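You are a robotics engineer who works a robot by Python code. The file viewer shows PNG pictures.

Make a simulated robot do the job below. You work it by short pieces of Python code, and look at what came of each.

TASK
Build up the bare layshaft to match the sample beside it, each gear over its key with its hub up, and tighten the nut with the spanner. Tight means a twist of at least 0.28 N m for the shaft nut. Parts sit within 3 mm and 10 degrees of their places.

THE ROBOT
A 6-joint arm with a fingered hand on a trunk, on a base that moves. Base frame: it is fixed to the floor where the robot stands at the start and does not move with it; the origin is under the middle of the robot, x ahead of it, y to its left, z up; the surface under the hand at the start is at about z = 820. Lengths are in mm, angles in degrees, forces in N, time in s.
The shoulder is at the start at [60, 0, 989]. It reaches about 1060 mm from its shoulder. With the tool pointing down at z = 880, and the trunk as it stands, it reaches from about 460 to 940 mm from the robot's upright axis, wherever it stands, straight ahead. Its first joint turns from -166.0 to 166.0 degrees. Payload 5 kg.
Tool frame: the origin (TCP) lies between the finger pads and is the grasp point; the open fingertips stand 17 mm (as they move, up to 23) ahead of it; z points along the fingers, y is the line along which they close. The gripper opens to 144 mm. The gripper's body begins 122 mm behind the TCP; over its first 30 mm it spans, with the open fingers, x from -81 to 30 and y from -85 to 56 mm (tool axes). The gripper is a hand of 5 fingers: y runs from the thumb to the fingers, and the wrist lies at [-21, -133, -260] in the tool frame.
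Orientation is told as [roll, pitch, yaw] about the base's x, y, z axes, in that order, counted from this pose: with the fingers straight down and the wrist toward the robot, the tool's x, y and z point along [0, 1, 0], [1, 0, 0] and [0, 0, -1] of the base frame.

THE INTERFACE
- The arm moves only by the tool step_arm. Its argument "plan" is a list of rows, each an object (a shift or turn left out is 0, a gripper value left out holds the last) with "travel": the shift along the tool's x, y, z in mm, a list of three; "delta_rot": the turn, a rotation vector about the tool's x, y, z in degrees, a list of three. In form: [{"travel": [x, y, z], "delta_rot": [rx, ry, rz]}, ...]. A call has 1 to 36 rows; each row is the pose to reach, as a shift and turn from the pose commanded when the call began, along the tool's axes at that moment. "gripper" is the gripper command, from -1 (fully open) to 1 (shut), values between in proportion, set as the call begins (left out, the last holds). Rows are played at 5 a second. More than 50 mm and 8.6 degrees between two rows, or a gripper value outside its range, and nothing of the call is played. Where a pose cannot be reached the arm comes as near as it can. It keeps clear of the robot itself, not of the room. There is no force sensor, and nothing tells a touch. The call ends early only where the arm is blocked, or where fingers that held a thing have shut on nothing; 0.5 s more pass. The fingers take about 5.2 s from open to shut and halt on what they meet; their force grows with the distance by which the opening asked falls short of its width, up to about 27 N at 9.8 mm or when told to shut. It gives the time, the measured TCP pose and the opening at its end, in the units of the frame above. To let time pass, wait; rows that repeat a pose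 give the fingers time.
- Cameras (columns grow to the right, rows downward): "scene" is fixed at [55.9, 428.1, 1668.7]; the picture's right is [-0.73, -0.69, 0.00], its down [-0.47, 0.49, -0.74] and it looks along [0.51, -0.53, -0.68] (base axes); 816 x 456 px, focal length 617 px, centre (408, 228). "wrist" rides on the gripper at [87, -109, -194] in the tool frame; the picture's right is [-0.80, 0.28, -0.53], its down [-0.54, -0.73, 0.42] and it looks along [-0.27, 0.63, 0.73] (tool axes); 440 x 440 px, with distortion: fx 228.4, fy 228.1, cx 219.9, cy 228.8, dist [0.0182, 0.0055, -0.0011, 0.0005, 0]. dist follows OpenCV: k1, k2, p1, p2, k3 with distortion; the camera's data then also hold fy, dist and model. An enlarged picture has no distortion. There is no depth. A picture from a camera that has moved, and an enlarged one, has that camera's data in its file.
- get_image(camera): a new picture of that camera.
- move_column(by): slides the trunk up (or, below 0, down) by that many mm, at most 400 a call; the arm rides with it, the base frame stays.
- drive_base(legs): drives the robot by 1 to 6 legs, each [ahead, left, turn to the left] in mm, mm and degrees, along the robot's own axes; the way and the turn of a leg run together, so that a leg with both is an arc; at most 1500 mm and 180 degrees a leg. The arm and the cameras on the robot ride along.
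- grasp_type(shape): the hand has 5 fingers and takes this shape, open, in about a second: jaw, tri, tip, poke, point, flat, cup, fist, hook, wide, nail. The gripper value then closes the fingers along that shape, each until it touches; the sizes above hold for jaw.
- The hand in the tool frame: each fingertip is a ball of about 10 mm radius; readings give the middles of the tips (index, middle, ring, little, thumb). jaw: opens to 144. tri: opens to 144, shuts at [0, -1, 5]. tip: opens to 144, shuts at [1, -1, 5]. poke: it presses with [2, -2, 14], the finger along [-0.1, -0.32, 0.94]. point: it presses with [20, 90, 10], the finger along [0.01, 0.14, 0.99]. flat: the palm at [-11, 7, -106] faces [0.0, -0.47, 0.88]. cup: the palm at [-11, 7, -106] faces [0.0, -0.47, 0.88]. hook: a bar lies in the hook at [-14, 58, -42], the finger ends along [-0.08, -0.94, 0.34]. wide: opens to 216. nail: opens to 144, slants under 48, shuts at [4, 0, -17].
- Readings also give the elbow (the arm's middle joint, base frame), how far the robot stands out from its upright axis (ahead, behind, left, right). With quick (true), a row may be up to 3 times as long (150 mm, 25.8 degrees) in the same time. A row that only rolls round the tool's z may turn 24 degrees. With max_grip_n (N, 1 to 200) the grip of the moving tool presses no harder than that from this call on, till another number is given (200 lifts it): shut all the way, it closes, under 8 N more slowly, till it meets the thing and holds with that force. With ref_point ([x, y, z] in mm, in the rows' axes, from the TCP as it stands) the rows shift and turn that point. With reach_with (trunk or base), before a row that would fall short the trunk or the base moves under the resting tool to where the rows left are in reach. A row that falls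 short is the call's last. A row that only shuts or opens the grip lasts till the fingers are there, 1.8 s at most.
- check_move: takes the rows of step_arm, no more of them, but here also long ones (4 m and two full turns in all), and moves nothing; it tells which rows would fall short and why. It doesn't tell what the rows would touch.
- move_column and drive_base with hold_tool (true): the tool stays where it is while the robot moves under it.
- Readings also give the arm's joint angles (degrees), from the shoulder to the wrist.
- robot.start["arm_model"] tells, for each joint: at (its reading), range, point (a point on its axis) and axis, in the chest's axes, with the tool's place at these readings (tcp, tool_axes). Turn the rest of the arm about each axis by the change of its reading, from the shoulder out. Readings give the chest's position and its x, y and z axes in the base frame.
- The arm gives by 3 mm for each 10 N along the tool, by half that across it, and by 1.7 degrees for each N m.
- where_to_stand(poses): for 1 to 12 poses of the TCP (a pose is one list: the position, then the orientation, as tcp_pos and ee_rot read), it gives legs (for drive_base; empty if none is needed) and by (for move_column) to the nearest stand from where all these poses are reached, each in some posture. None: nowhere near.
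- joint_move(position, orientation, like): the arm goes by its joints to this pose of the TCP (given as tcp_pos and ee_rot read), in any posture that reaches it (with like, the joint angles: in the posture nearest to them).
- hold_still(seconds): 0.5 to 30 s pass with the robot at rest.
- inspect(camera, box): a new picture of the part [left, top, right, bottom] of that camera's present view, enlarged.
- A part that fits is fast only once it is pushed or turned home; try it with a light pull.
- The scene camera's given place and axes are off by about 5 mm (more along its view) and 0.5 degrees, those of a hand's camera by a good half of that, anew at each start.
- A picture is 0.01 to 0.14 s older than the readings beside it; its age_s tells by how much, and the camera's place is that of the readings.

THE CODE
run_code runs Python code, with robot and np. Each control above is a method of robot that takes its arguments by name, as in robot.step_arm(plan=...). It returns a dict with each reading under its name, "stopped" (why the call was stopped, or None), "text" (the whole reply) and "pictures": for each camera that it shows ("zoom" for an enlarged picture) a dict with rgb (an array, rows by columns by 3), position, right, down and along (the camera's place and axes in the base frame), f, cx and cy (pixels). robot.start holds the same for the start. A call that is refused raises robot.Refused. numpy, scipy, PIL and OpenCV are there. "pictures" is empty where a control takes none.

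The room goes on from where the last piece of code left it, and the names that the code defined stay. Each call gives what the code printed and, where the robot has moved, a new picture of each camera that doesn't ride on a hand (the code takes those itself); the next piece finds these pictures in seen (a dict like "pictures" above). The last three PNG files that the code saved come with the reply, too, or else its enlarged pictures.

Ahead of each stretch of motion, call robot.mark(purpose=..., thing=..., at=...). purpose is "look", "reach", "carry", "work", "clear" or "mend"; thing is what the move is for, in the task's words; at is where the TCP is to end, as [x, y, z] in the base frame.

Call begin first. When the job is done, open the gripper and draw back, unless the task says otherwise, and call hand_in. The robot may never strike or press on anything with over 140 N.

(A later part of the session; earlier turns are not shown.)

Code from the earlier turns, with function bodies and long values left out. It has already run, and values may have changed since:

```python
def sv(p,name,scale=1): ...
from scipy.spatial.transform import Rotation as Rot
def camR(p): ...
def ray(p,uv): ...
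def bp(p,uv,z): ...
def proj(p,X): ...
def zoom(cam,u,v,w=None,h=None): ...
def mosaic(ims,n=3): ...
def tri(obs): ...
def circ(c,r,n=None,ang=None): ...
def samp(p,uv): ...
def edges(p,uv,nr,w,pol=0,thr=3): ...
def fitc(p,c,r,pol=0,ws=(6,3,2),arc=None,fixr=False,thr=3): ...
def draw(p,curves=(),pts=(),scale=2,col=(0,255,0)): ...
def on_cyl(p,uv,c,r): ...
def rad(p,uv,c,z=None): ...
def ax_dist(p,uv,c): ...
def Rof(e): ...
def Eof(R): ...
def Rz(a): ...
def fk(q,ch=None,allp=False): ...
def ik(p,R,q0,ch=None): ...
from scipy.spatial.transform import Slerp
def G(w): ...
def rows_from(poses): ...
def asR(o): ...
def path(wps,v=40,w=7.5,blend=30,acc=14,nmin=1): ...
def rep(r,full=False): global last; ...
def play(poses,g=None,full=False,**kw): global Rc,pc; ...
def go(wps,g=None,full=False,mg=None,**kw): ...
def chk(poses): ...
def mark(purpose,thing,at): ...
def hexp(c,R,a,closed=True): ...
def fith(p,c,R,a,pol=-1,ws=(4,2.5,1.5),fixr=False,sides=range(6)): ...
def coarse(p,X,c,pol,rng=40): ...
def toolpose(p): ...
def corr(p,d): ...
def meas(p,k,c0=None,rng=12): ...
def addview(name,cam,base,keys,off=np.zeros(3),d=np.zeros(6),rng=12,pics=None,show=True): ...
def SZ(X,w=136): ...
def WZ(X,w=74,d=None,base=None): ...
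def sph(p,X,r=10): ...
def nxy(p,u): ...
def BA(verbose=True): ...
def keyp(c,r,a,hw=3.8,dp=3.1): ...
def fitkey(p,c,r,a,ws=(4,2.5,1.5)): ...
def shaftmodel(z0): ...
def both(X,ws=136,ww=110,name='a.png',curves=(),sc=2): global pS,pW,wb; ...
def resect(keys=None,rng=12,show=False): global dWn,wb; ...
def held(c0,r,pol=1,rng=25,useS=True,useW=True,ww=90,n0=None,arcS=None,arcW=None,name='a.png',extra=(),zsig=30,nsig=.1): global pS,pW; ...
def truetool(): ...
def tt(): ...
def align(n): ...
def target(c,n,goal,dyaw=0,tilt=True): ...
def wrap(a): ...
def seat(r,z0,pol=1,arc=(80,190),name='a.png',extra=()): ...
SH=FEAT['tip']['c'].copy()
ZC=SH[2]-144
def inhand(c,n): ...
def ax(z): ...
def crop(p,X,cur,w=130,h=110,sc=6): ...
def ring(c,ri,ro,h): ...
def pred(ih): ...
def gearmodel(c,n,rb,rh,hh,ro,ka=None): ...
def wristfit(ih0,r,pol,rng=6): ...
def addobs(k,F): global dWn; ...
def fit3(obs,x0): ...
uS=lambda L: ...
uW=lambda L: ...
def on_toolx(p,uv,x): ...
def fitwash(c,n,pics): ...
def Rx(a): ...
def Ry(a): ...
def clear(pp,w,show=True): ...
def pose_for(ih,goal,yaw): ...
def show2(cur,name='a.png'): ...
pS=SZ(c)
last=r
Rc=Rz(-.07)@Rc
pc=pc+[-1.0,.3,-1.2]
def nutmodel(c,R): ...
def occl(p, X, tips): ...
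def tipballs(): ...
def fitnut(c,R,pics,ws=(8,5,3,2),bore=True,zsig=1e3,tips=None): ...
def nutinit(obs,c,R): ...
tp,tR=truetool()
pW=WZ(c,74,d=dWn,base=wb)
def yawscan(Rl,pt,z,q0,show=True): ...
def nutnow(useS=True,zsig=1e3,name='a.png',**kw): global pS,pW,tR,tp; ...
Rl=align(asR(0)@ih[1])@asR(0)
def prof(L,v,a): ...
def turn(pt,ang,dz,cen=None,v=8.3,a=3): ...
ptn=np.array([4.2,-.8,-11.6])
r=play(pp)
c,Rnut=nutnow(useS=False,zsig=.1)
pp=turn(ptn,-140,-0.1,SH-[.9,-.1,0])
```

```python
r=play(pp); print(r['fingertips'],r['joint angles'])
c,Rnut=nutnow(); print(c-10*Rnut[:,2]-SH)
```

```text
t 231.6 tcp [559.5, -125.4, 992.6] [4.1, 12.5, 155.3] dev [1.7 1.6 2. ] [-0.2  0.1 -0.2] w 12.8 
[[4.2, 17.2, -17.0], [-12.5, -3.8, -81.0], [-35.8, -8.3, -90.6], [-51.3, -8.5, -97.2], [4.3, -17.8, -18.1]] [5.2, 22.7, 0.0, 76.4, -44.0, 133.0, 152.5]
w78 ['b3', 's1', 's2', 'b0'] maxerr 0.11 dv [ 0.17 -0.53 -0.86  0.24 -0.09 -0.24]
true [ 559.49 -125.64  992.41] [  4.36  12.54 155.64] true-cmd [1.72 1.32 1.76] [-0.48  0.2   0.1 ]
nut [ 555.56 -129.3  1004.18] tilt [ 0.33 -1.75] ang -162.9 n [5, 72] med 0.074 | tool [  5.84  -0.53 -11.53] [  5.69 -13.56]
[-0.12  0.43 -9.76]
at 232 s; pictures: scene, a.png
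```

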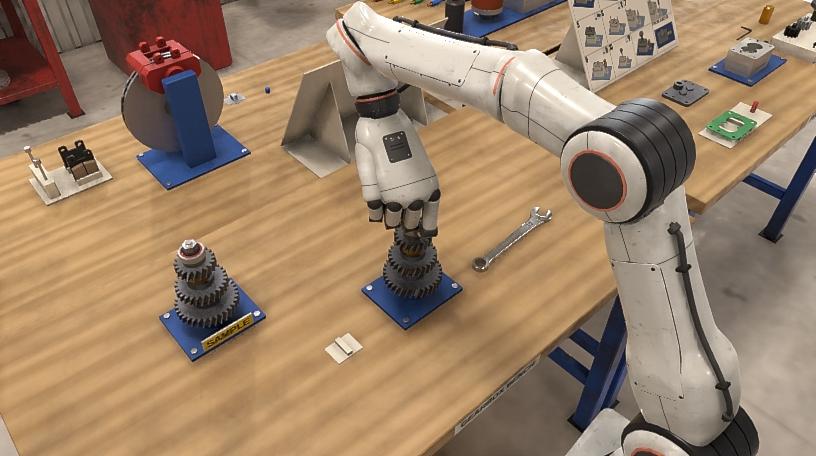

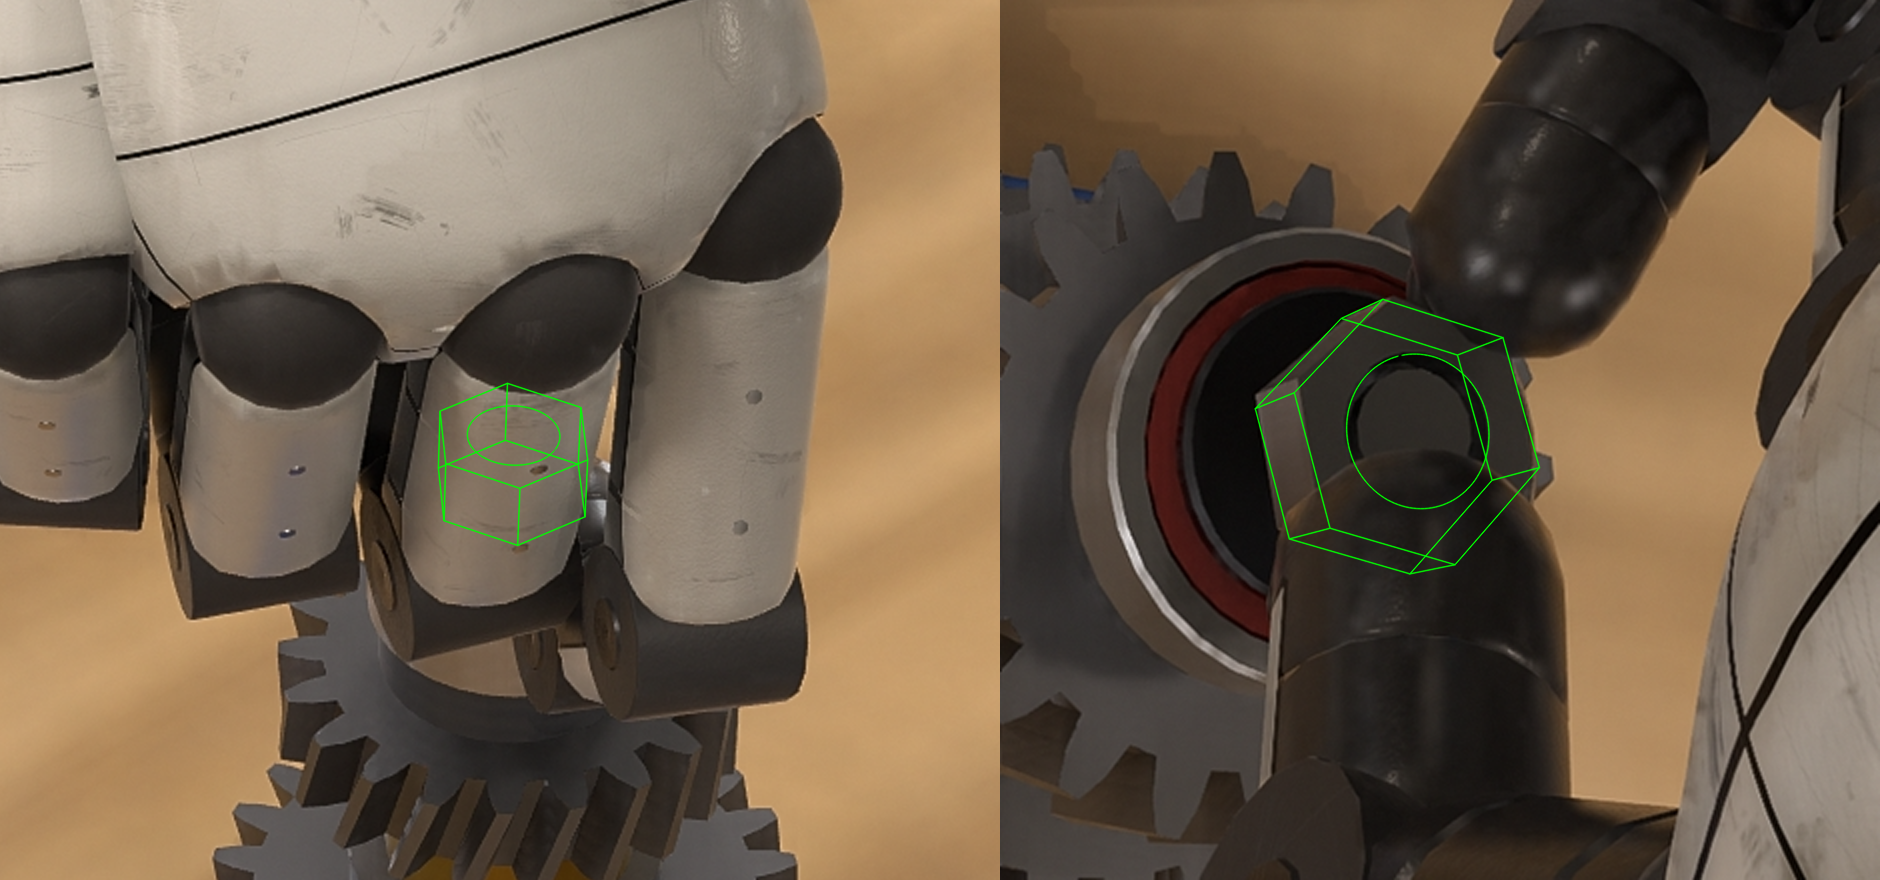

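```python
ch=np.array(last['chest position'])
for ro in (3,6,9,12):
    for pi in (-4,0,4,8):
        print(ro,pi,end=' '); yawscan(asR(0)@Rx(ro)@Ry(pi),np.array([3.5,0,-14]),1002,[15,-8,0,110,6,55,-40],False)
print(Rot.from_matrix(asR(0).T@Rl).as_rotvec(degrees=True))
c,Rnut=fitnut(ax(1004),Rz(-167),[pW],ws=(5,3,2,2),zsig=1); sv(draw(pW,nutmodel(c,Rnut)),'a.png')
```

```text
3 -4 [110, -230]
3 0 [110, -230]
3 4 [110, -230]
3 8 [110, -230]
6 -4 [110, -230]
6 0 [110, -230]
6 4 [110, -230]
6 8 [110, -230]
9 -4 [110, -230]
9 0 [110, -220]
9 4 [110, -220]
9 8 [110, -220]
12 -4 [110, -220]
12 0 [110, -220]
12 4 [120, -220]
12 8 [120, -220]
[12.54  3.77  0.  ]
nut [ 555.61 -129.77 1005.03] tilt [ 0.91 -0.12] ang -168.5 n [80] med 0.02 | tool [  6.31  -0.96 -12.27] [  3.98 -13.42]
at 232 s; pictures: a.png
```

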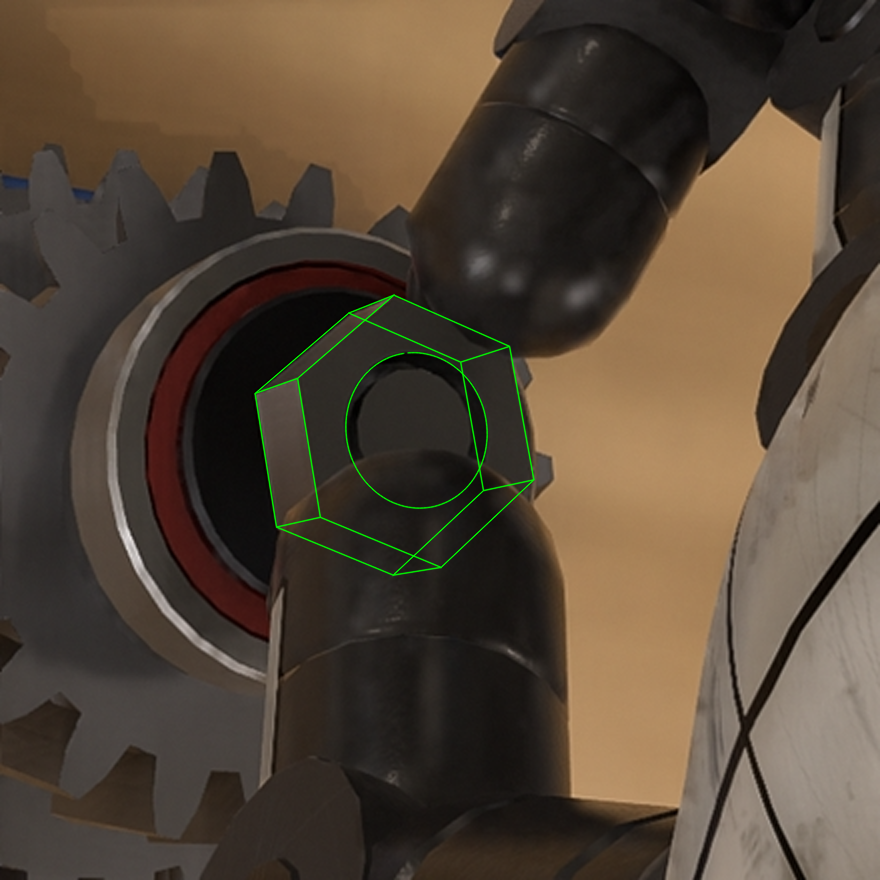

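```python
YAW=100-55-20-90-140; RL=Rl.copy(); print(Rot.from_matrix(Rz(YAW)@RL@Rc.T).as_rotvec(degrees=True))
def swing(y1,RL1,pt,goal,v=8.3,a=3,blendang=60):
    c0=pc+Rc@pt; sl=Slerp([0,1],Rot.from_matrix([RL,RL1])); out=[]; L=abs(y1-YAW)
    for s in prof(L,v,a):
        sx=min(1,s*L/min(blendang,L)); R=Rz(YAW+(y1-YAW)*s)@sl(min(s,1)).as_matrix(); out.append((c0+(goal-c0)*[sx,sx,s]-R@pt,R))
    return out
RL2=asR(0)@Rx(5); pt2=np.array([3.8,-.3,-15.5])
for RLx in (asR(0)@Rx(3),RL2,asR(0)@Rx(8)):
    q=np.array([13,19,0,80,-17,115,-151.]); m=0
    for y in np.arange(100,-215,-8): q2,e=ik(ax(1004)-Rz(y)@RLx@pt2,Rz(y)@RLx,q,ch); m=max(m,np.abs(q2-q).max()) if y<100 else 0; q=q2
    print(q.round(0),m.round(1),e.round(1))
NANG=-168.5; y1=NANG+30+240; BI=np.array([1.6,.3,.7])
r=play([(pc+[0,0,1.5],Rc)]*4,g=G(34),max_grip_n=200); print(r['fingertips'])
if r['grip_width']<30: r=play([(pc,Rc)],g=G(34))
pp=swing(y1,RL2,pt2,ax(1003)-BI,v=14,a=4); chk(pp)
```

```text
[-0. -0.  0.]
[ 10.  29.   0.  69. -47. 148. 144.] 16.3 0.0
[  9.  28.   0.  71. -44. 143. 147.] 15.1 0.0
[  9.  25.   0.  74. -40. 137. 152.] 13.7 0.0
t 232.8 tcp [559.7, -125.5, 992.9] [4.1, 12.5, 155.4] dev [1.9 1.5 0.8] [-0.2  0.1 -0.1] w 31.2 
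[[2.5, 26.9, -16.2], [-12.0, -6.2, -68.7], [-36.0, -9.1, -83.9], [-51.9, -10.6, -93.3], [3.7, -27.9, -17.3]]
rows 26 ik err 0.0 max dq 23.3 end [  17.   20.    0.   83.  -10.  115. -159.]
at 233 s; pictures: scene
```

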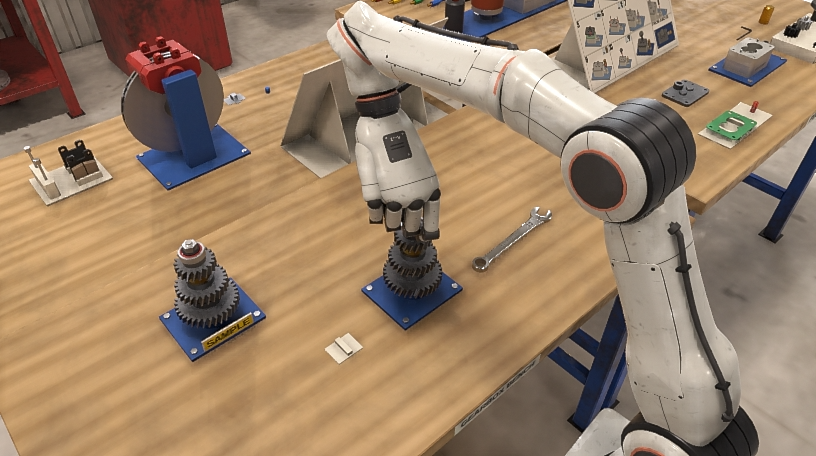

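```python
pp=swing(y1,RL2,pt2,ax(1001)-BI,v=10,a=3); chk(pp)
r=play(pp,quick=True); YAW=y1; RL=RL2.copy(); print(r['fingertips'],r['joint angles'])
def nutax(z,a,useS=True,name='a.png',arng=20):
    """fit nut near the axis: coarse search in angle and height, then refine"""
    global pS,pW,tp,tR
    resect(); tp,tR=tt(); pS=SZ(ax(z)); pW=WZ(ax(z),74,d=dWn,base=wb); pics=[pS,pW] if useS else [pW]; tips=tipballs(); best=None
    V=hexp([0,0,0],10.97,0); t=np.linspace(.1,.9,10)[:,None]
    X0=np.vstack([V[i]*(1-t)+V[i+1]*t for i in range(6)]); N0=np.repeat((V[:6]+V[1:])/19,10,0)
    for zz in np.arange(z-2,z+2.1,.4):
        for aa in np.arange(a-arng,a+arng+.1,2):
            X=ax(zz)+X0@Rz(aa).T; N=N0@Rz(aa).T; sc=[]
            for p in pics:
                k=~occl(p,X,tips)
                if k.sum()>3: sc.append(np.clip(np.linalg.norm(samp(p,proj(p,(X+.5*N)[k]))-samp(p,proj(p,(X-.5*N)[k])),axis=1),0,35))
            sc=np.concatenate(sc).mean()
            if best is None or sc>best[0]: best=(sc,zz,aa)
    c,R=fitnut(ax(best[1]),Rz(best[2]),pics,ws=(5,3,2,2),zsig=1e3 if useS else .5); show2(nutmodel(c,R),name)
    o=pW['position']; d=c-o; s=((SH-o)[:2]@d[:2])/(d[:2]@d[:2]); print('top z',c[2].round(2),'on-axis z',(o+s*d)[2].round(2),'gap',(c[2]-10-ZC-129.1).round(2),'off',(c-SH)[:2])
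    return c,R
c,Rnut=nutax(1004.5,NANG)
```

```text
rows 34 ik err 0.0 max dq 17.1 end [  17.   20.    0.   83.  -10.  114. -159.]
t 239.9 tcp [559.0, -128.9, 986.9] [-0.1, 5.1, 101.4] dev [1.  1.1 2.1] [-0.1 -0.1 -0.1] w 34.0 
[[2.5, 26.9, -16.2], [-12.4, -5.6, -67.2], [-34.5, -9.7, -79.2], [-52.5, -12.2, -87.2], [3.7, -27.9, -17.3]] [16.9, 19.6, 0.0, 82.9, -10.0, 114.3, -158.5]
w79 ['b2', 'b3', 'b0'] maxerr 0.04 dv [ 0.56 -0.53  0.21  0.06  0.45  0.44]
true [ 560.31 -129.1   986.48] [ -0.11   4.79 100.88] true-cmd [2.35 0.89 1.65] [ 0.22 -0.07 -0.61]
nut [ 555.65 -129.61 1004.22] tilt [-0.18  0.02] ang -169.5 n [182, 179] med 0.072 | tool [  4.63  -1.1  -17.72] [ 0.06 -4.74]
top z 1004.22 on-axis z 1004.01 gap 5.18 off [ 0.03 -0.18]
at 240 s; pictures: scene, a.png
```

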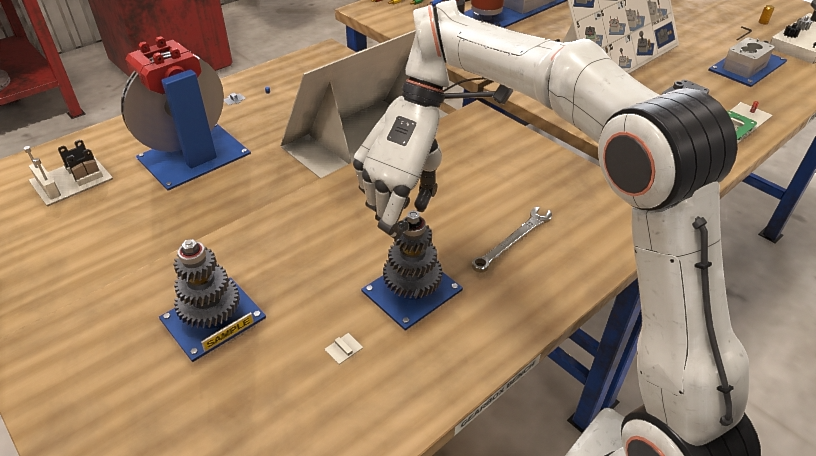

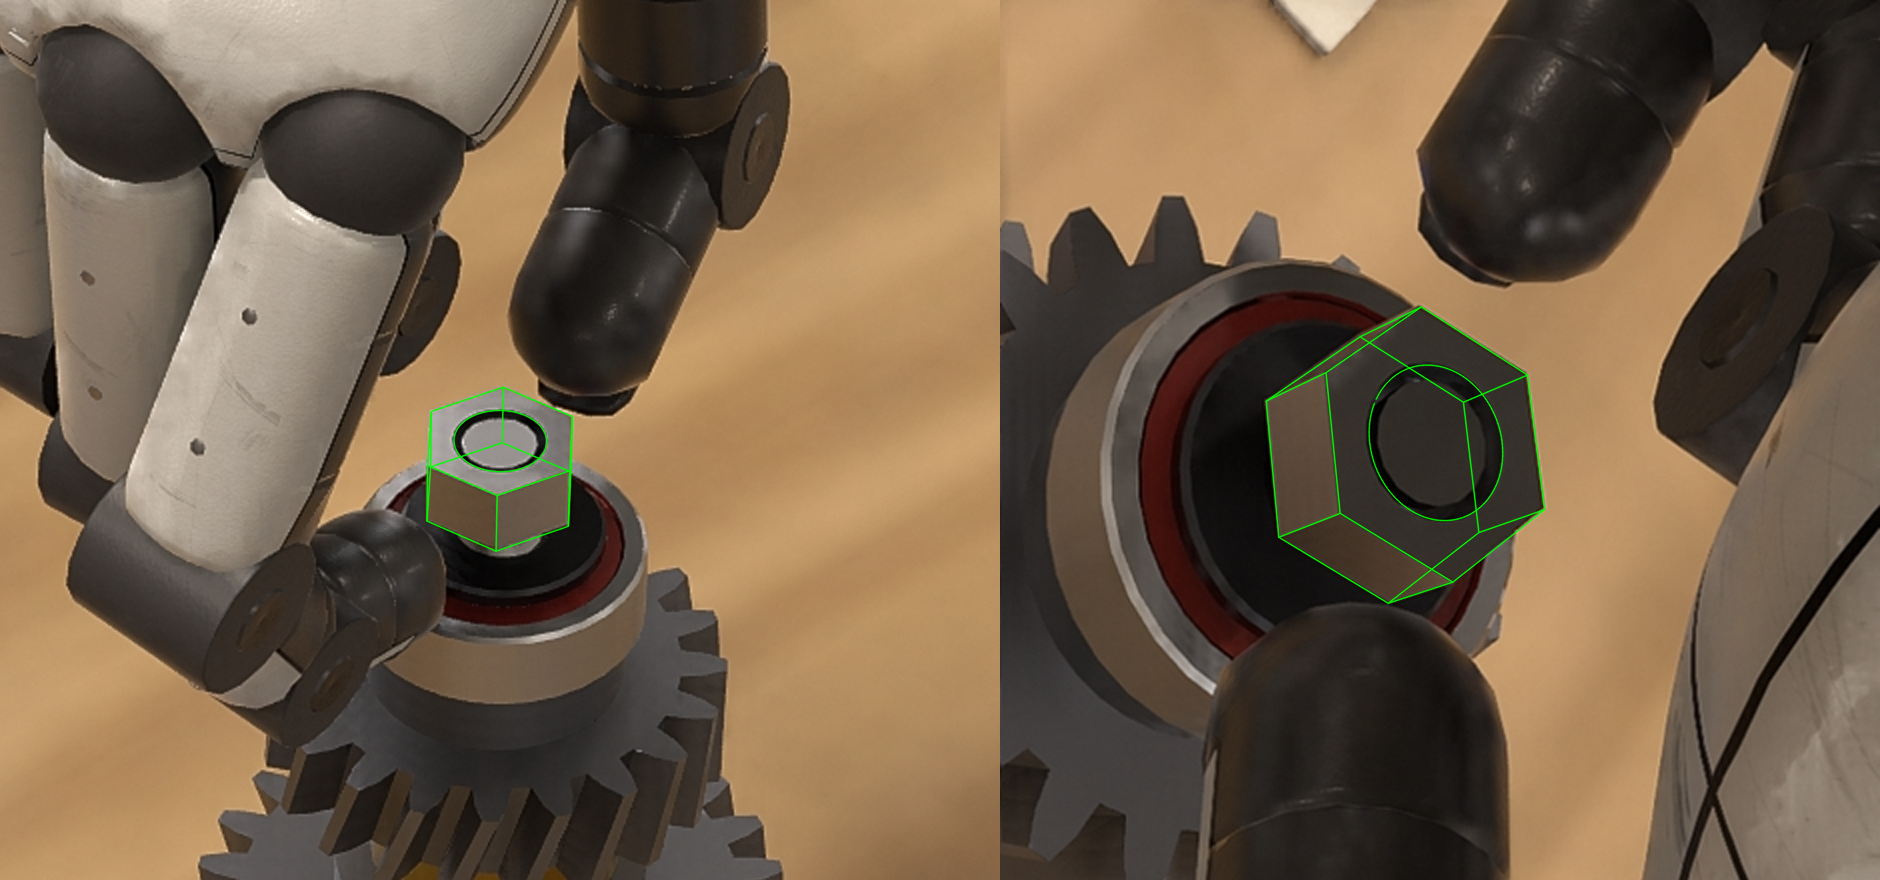

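```python
BT=dict(y=[-205,-64,45,101],x=[1.9,1.25,1.3,2.25],v=[1.5,0,-.05,.7],z=[1.2,.8,.85,1.3])
def bias(y): return np.array([np.interp(y,BT['y'],BT[k]) for k in 'xvz'])
def stroke(y1,z0,z1,v=10,a=3):
    global YAW
    out=[]; e0=pc+Rc@pt2-(ax(z0)-bias(YAW)); L=abs(y1-YAW)
    for s in prof(L,v,a):
        y=YAW+(y1-YAW)*s; R=Rz(y)@RL; out.append((ax(z0+(z1-z0)*s)-bias(y)+e0*max(0,1-s*L/40)-R@pt2,R))
    YAW=y1; return out
NANG=-169.5; ZN=1004.15; ZH=1002.3
r=play([(ax(ZH)-bias(YAW)-Rc@pt2,Rc)]*5,g=1,max_grip_n=9); print(r['fingertips'])
r=play(stroke(YAW-303,ZH,ZH-1.5),quick=True); print(r['fingertips'])
c,Rnut=nutax(ZN-1.4,NANG-298,useS=False)
```

```text
t 241.3 tcp [558.9, -129.3, 986.4] [0.0, 5.2, 101.3] dev [1.6 1.1 0.9] [-0.2 -0.  -0.2] w 14.2 
[[4.1, 15.7, -15.8], [-11.4, -6.2, -69.8], [-35.1, -9.1, -80.9], [-51.0, -11.7, -90.2], [2.6, -20.7, -18.2]]
t 248.4 tcp [556.5, -125.7, 985.9] [0.6, 5.0, 158.3] dev [0.4 2.  1.8] [-0.6  0.2 -0.3] w 13.6 
[[4.0, 14.8, -16.0], [-11.3, -3.7, -83.2], [-35.7, -6.2, -93.2], [-52.1, -8.2, -99.1], [3.0, -18.1, -19.0]]
w80 ['b1', 'b3', 's2', 'b0'] maxerr 0.07 dv [ 0.94  0.69  0.54  0.35 -0.11 -0.63]
true [ 557.58 -126.65  985.3 ] [  0.46   4.81 158.96] true-cmd [1.47 1.09 1.15] [-0.36  0.35  0.42]
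nut [ 555.78 -129.82 1002.89] tilt [ 0.62 -0.34] ang -106.0 n [81] med 0.019 | tool [  3.74  -0.93 -17.55] [ 0.55 -5.5 ]
top z 1002.89 on-axis z 1002.26 gap 3.85 off [ 0.16 -0.39]
at 248 s; pictures: scene, a.png
```

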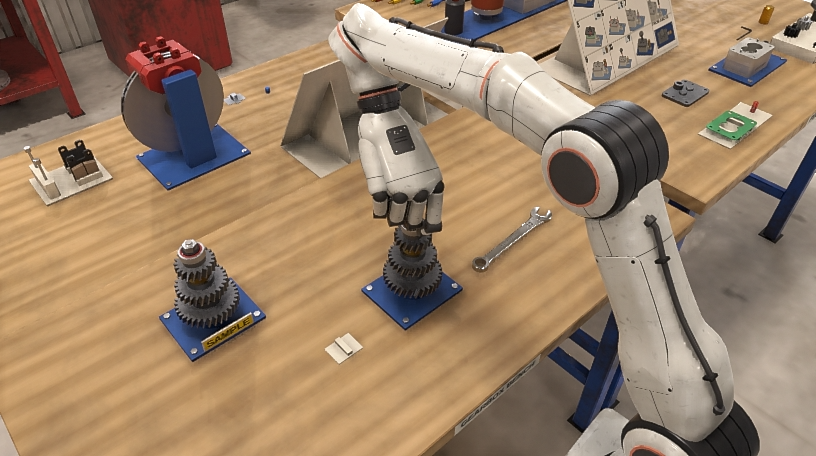

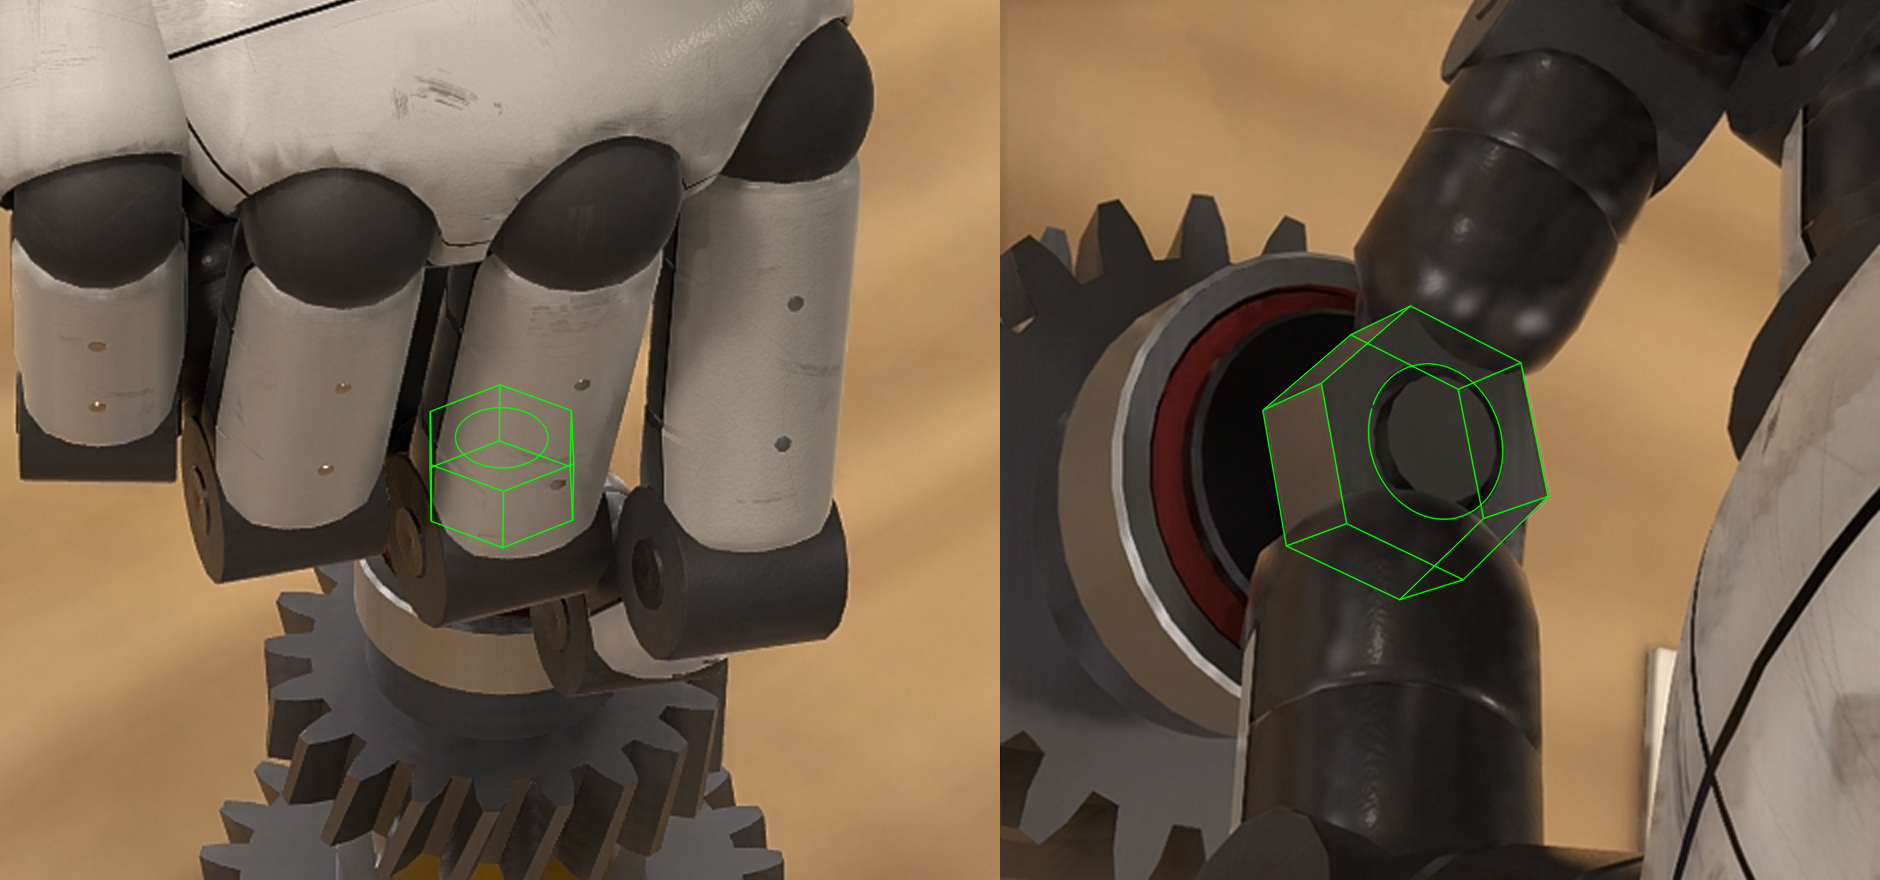

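```python
import inspect as I
print(pc,Eof(Rc),YAW,ZH)
print(last['text'])
```

```text
[ 556.11 -127.74  984.14] [  0.    5.  158.5] -201.5 1002.3
clock: 248.4
tcp_pos: [556.5, -125.7, 985.9]
ee_rot: [0.6, 5.0, 158.3]
grip_width: 13.6
shape: nail
fingertips: [[4.0, 14.8, -16.0], [-11.3, -3.7, -83.2], [-35.7, -6.2, -93.2], [-52.1, -8.2, -99.1], [3.0, -18.1, -19.0]]
joint angles: [7.3, 28.1, 0.0, 70.9, -51.5, 146.8, 136.3]
elbow: [258.3, -93.8, 1283.1]
joints allow a turn about the tool's z of: [30.0, -180.0]
trunk travel left (down, up): [-398.0, 192.0]
robot x, y, heading: [1.7, -66.8, -0.0]
stands out: [733.0, 319.0, 319.0, 319.0]
chest position: [1.3, -67.4, 988.8]
chest axes: [[1.0, 0.0, -0.0009], [0.0, 1.0, -0.0002], [0.0009, 0.0002, 1.0]]
at 248 s; pictures: none, as the robot has not moved
```

```python
mark('work','shaft nut',pc)
play([(pc,Rc)]*4,g=G(34),max_grip_n=200)
ZH=1001.0
play(stroke(104,1000.8,ZH),quick=True)
c,Rnut=nutax(1002.7,-106,useS=True)
```

```text
t 250.2 tcp [557.7, -126.5, 985.0] [0.5, 4.7, 158.6] dev [1.6 1.2 0.9] [-0.4  0.5  0.1] w 34.5 
t 257.4 tcp [558.7, -129.2, 985.9] [0.0, 5.0, 104.2] dev [1.4 1.  1.7] [-0.  -0.   0.2] w 34.5 
w81 ['b2', 'b3', 'b0'] maxerr 0.11 dv [ 0.06 -0.52 -0.46 -0.06  0.03  0.32]
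true [ 559.93 -130.12  985.24] [  0.19   4.95 103.93] true-cmd [2.61 0.11 1.01] [ 0.    0.19 -0.09]
nut [ 556.02 -129.85 1002.49] tilt [-0.58 -0.08] ang -107.8 n [168, 171] med 0.048 | tool [  3.78  -0.29 -17.27] [ 0.78 -4.89]
top z 1002.49 on-axis z 1002.22 gap 3.44 off [ 0.4  -0.42]
at 257 s; pictures: scene, a.png
```

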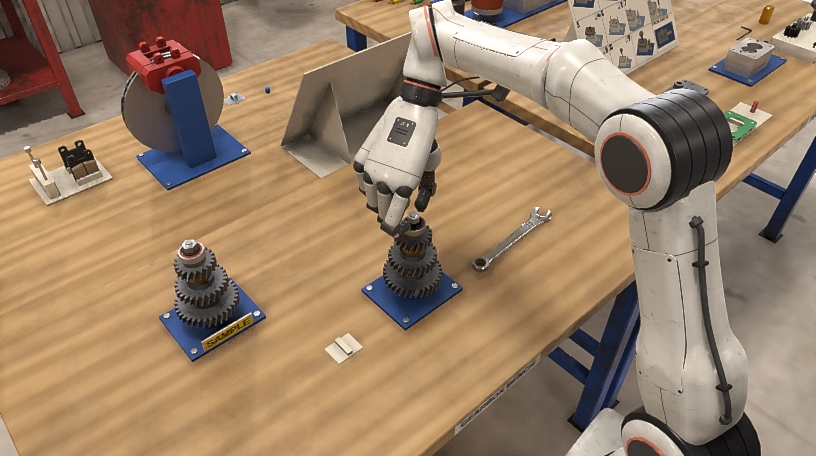

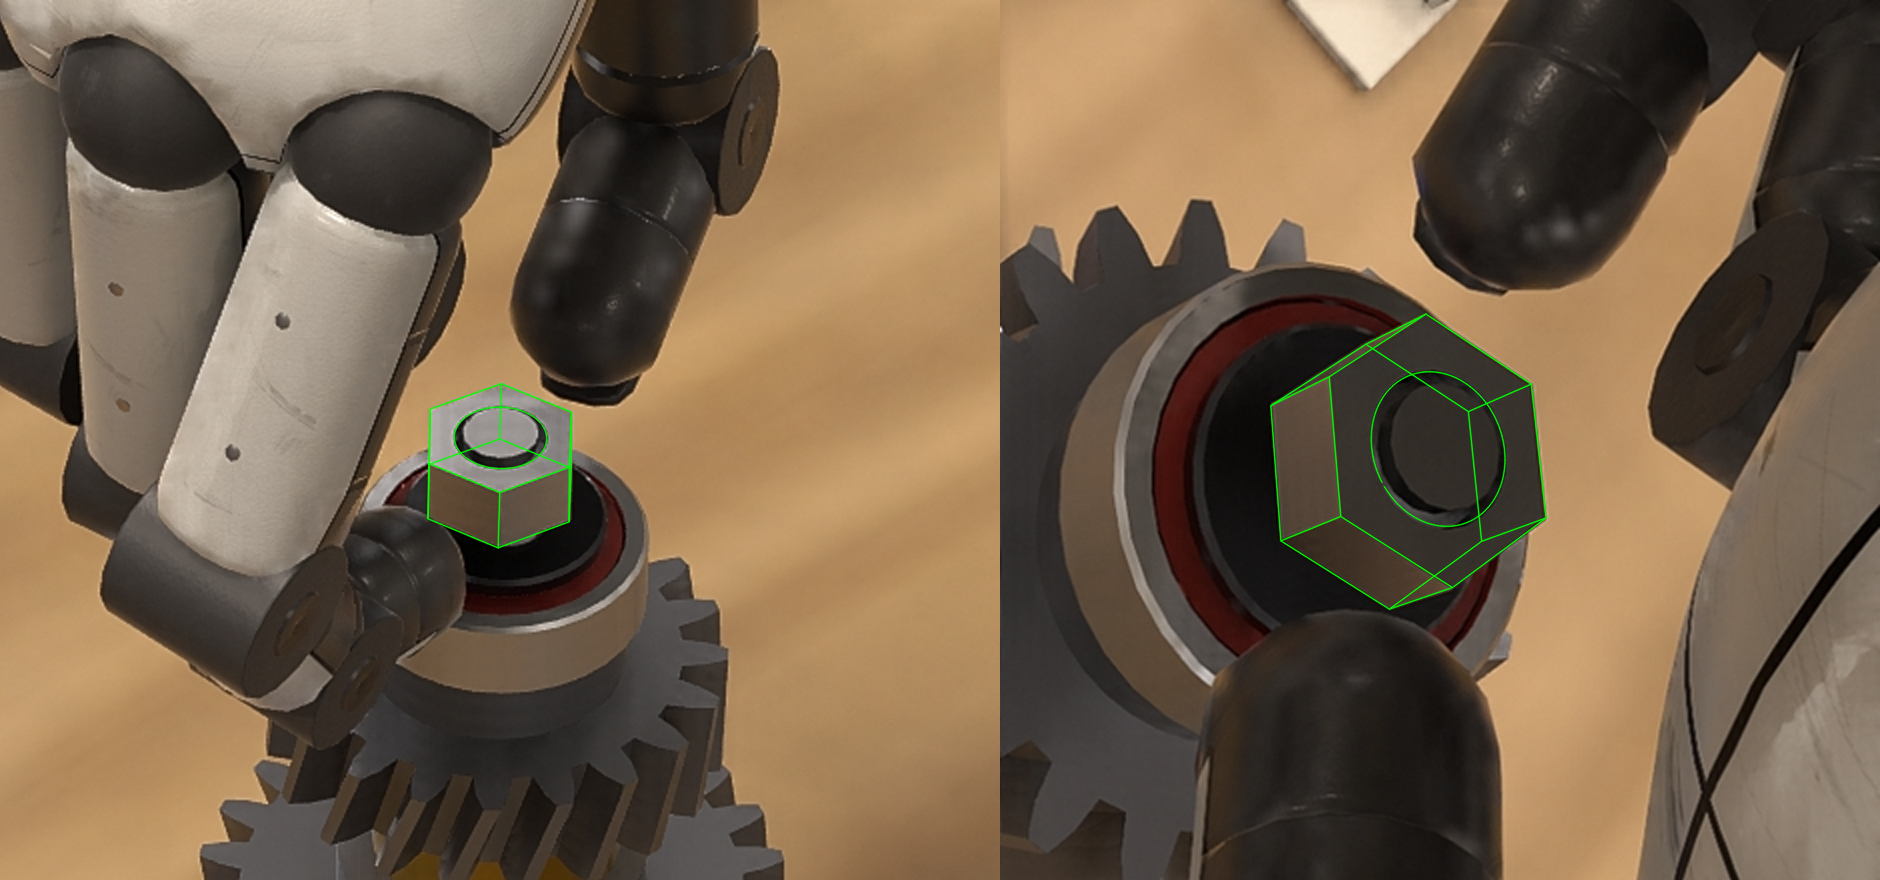

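```python
mark('work','shaft nut',pc)
ZH=1000.7
play([(ax(ZH)-bias(YAW)-Rc@pt2,Rc)]*5,g=1,max_grip_n=9)
play(stroke(YAW-306,ZH,ZH-1.4),quick=True)
c,Rnut=nutax(1001.0,-107,useS=False)
```

```text
t 259.9 tcp [558.7, -128.9, 985.7] [0.2, 5.1, 104.0] dev [1.4 1.3 1.8] [-0.1  0.2 -0. ] w 13.2 
t 267.0 tcp [555.2, -127.5, 984.4] [0.2, 4.9, 158.1] dev [-0.9  0.3  1.8] [-0.1  0.2  0.1] w 13.3 
w82 ['b1', 'b3', 's1', 's2', 'b0'] maxerr 0.07 dv [ 1.54  0.38  0.38  0.08 -0.03  0.06]
true [ 557.29 -126.57  983.95] [  0.31   4.88 158.09] true-cmd [1.16 1.19 1.3 ] [-0.24  0.23  0.06]
nut [ 555.35 -130.32 1002.6 ] tilt [-7.63 -1.09] ang -115.7 n [63] med 0.055 | tool [  4.3   -1.18 -18.6 ] [4.16 1.8 ]
top z 1002.6 on-axis z 1001.58 gap 3.56 off [-0.27 -0.89]
at 267 s; pictures: scene, a.png
```

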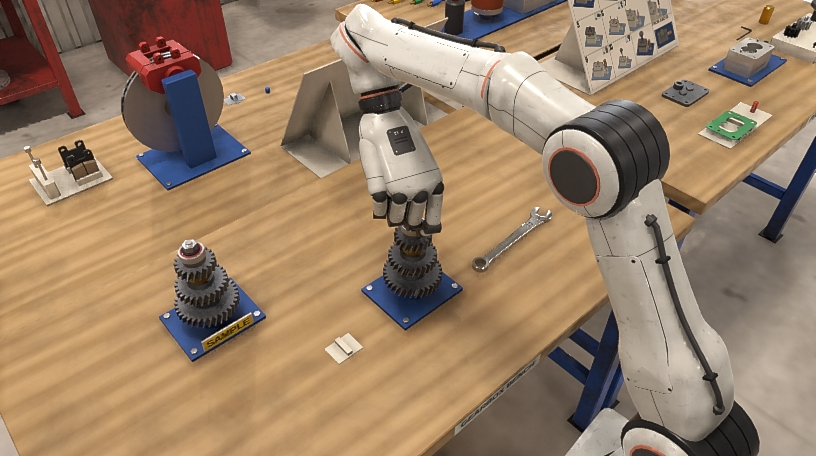

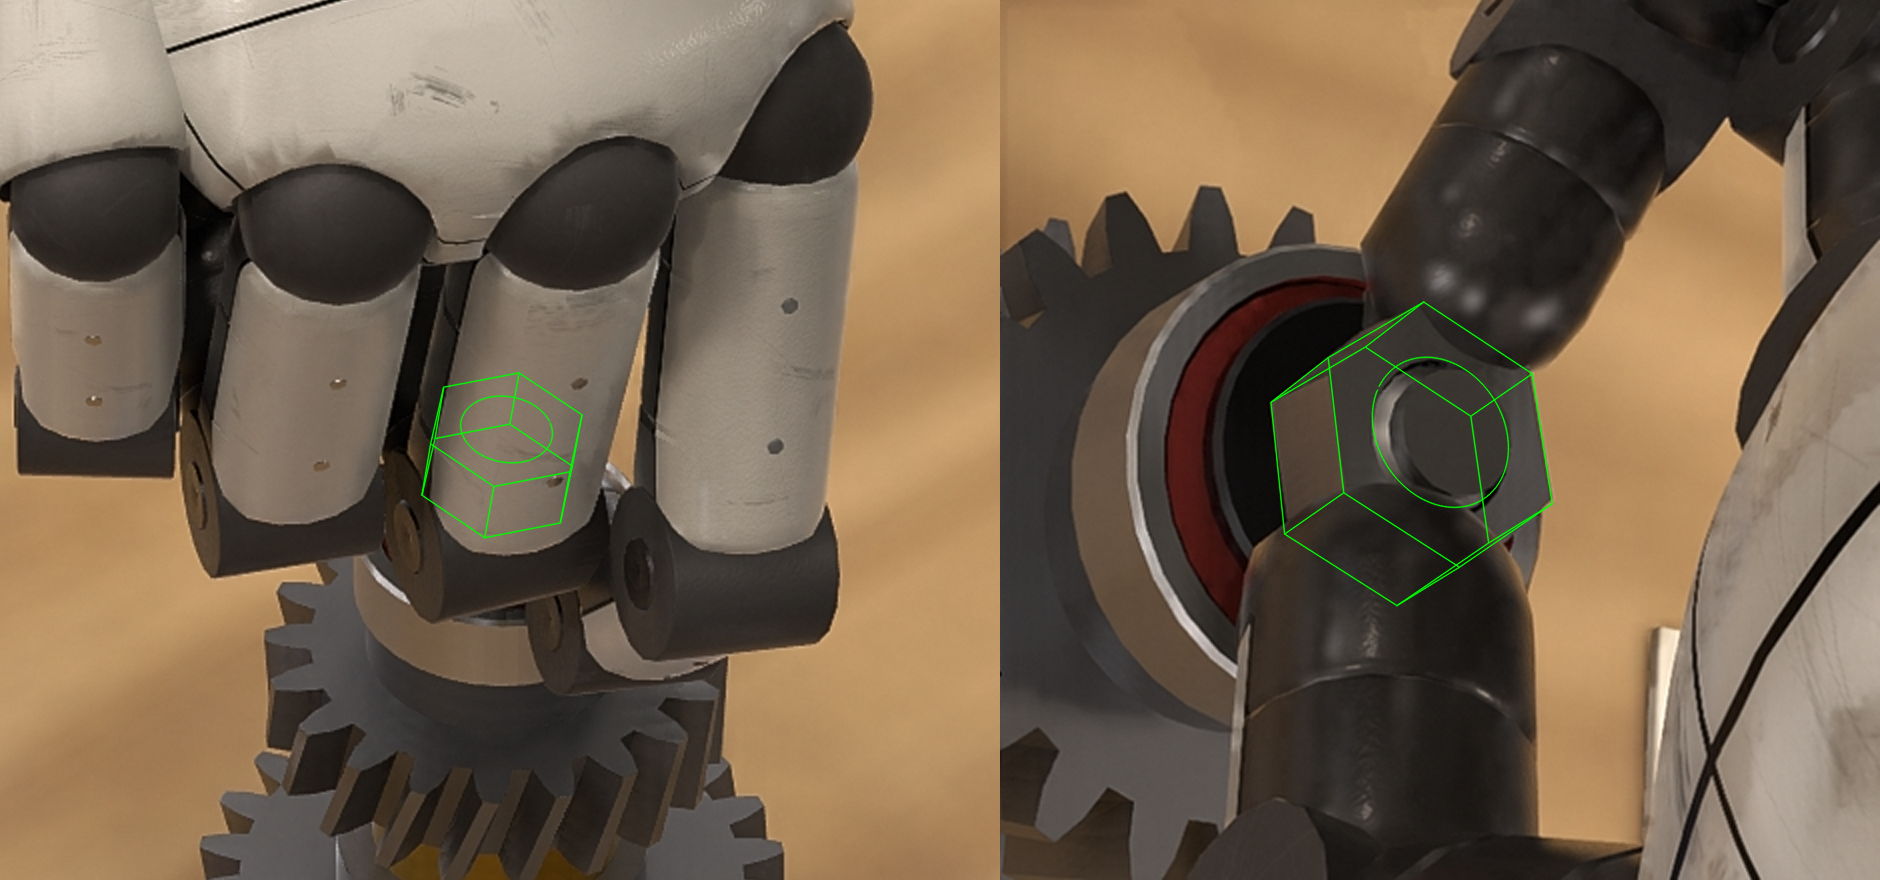

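```python
mark('work','shaft nut',pc)
play([(pc,Rc)]*4,g=G(34),max_grip_n=200)
ZH=999.6
play(stroke(98,999.3,ZH),quick=True)
c,Rnut=nutax(1001.0,-114,useS=True)
```

```text
t 269.1 tcp [557.2, -125.7, 984.7] [0.2, 4.9, 158.1] dev [1.1 2.1 2.1] [-0.1  0.2  0.1] w 35.5 
t 276.3 tcp [557.5, -129.0, 983.6] [0.3, 5.0, 98.1] dev [0.2 1.6 0.7] [-0.   0.3  0.1] w 35.5 
s1 fail
w83 ['b2', 'b3', 'b0'] maxerr 0.05 dv [ 0.56 -0.4   0.37  0.14  0.1   0.02]
true [ 558.67 -129.81  983.73] [ 0.27  4.86 98.03] true-cmd [1.34 0.79 0.87] [0.1  0.28 0.  ]
nut [ 555.58 -129.58 1001.36] tilt [0.1  0.29] ang -110.1 n [171, 144] med 0.082 | tool [  3.11  -0.84 -17.61] [ 0.13 -4.59]
top z 1001.36 on-axis z 1001.14 gap 2.32 off [-0.04 -0.15]
at 276 s; pictures: scene, a.png
```

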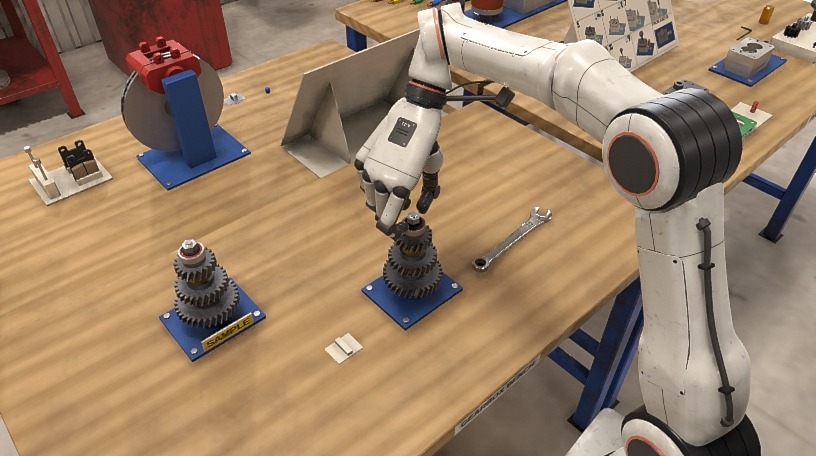

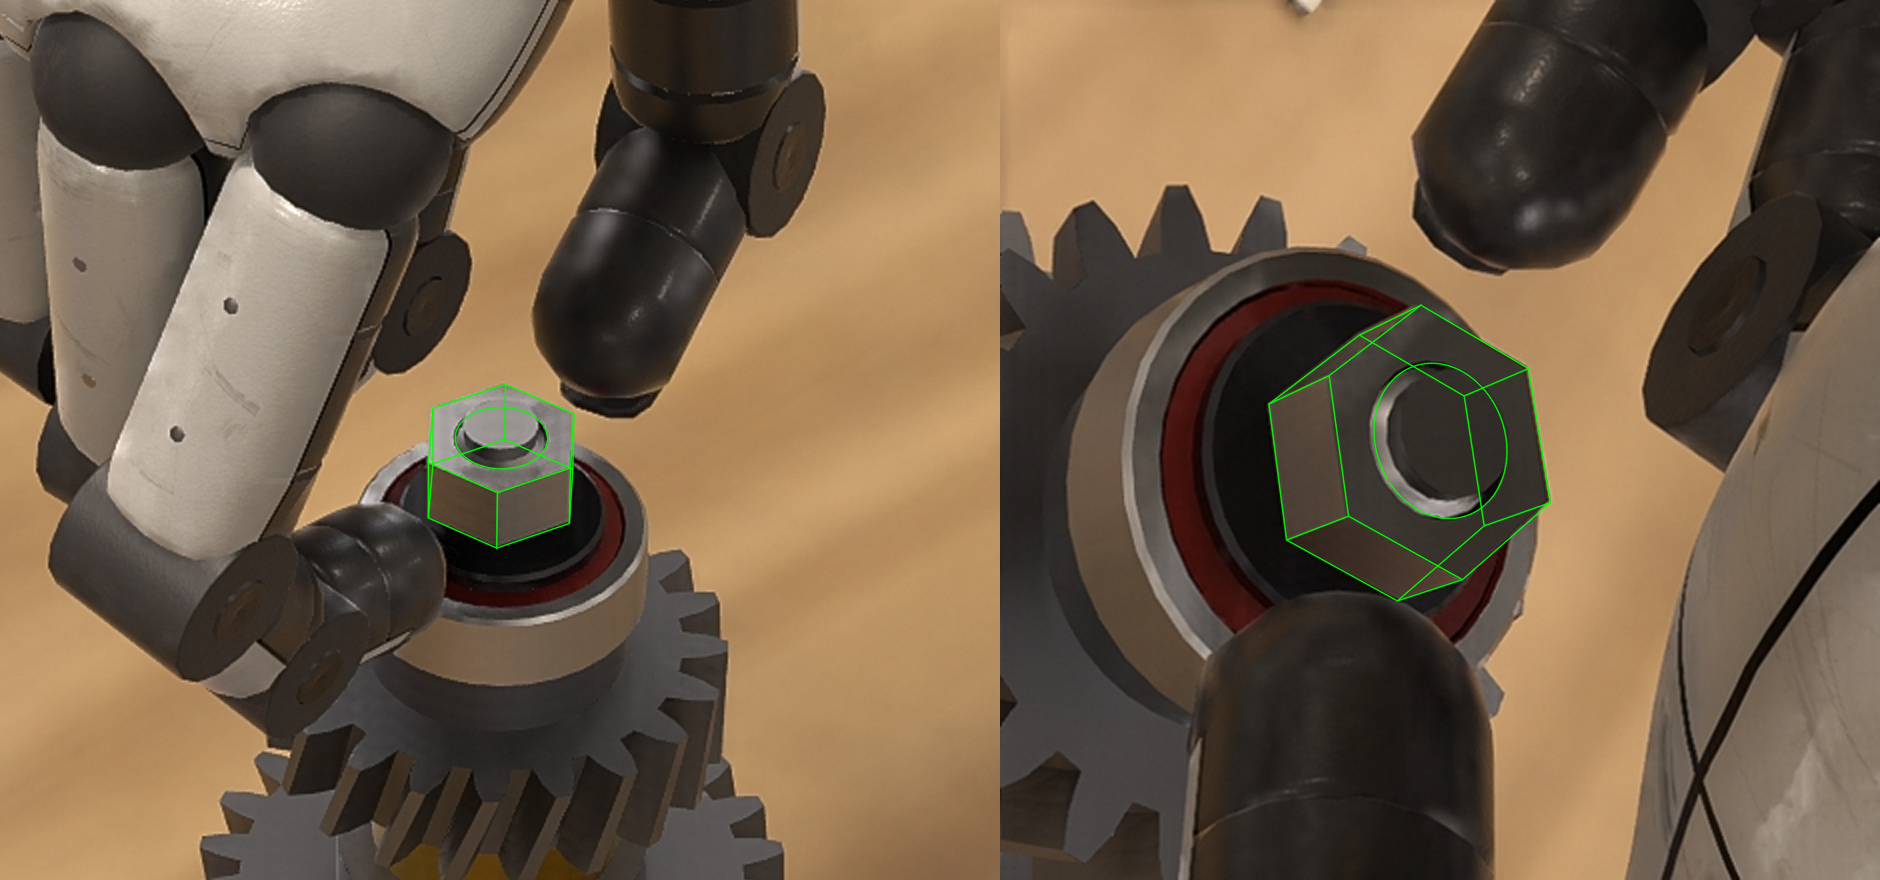

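```python
mark('work','shaft nut',pc)
ZH=1000.3
play([(ax(ZH)-bias(YAW)+[.4,0,0]-Rc@pt2,Rc)]*5,g=1,max_grip_n=9)
play(stroke(YAW-302,ZH,ZH-1.2),quick=True)
c,Rnut=nutax(1000.1,-113,useS=False)
```

```text
t 278.9 tcp [559.3, -128.4, 985.3] [0.4, 5.0, 97.9] dev [1.6 2.2 1.7] [-0.1  0.4 -0.1] w 12.4 
t 286.1 tcp [556.9, -126.0, 983.5] [0.4, 4.9, 156.0] dev [0.7 1.9 1.1] [-0.3  0.3 -0. ] w 13.7 
w84 ['b3', 's1', 's2', 'b0'] maxerr 0.09 dv [ 0.17 -0.03  0.72 -0.01  0.17 -0.02]
true [ 558.22 -126.2   983.67] [  0.49   4.94 156.02] true-cmd [1.99 1.67 1.23] [-0.42  0.26 -0.03]
nut [ 555.72 -130.15 1000.49] tilt [ 0.41 -1.07] ang -107.1 n [79] med 0.021 | tool [  4.77  -0.77 -16.78] [ 1.3  -5.75]
top z 1000.49 on-axis z 999.43 gap 1.45 off [ 0.1  -0.73]
at 287 s; pictures: scene, a.png
```

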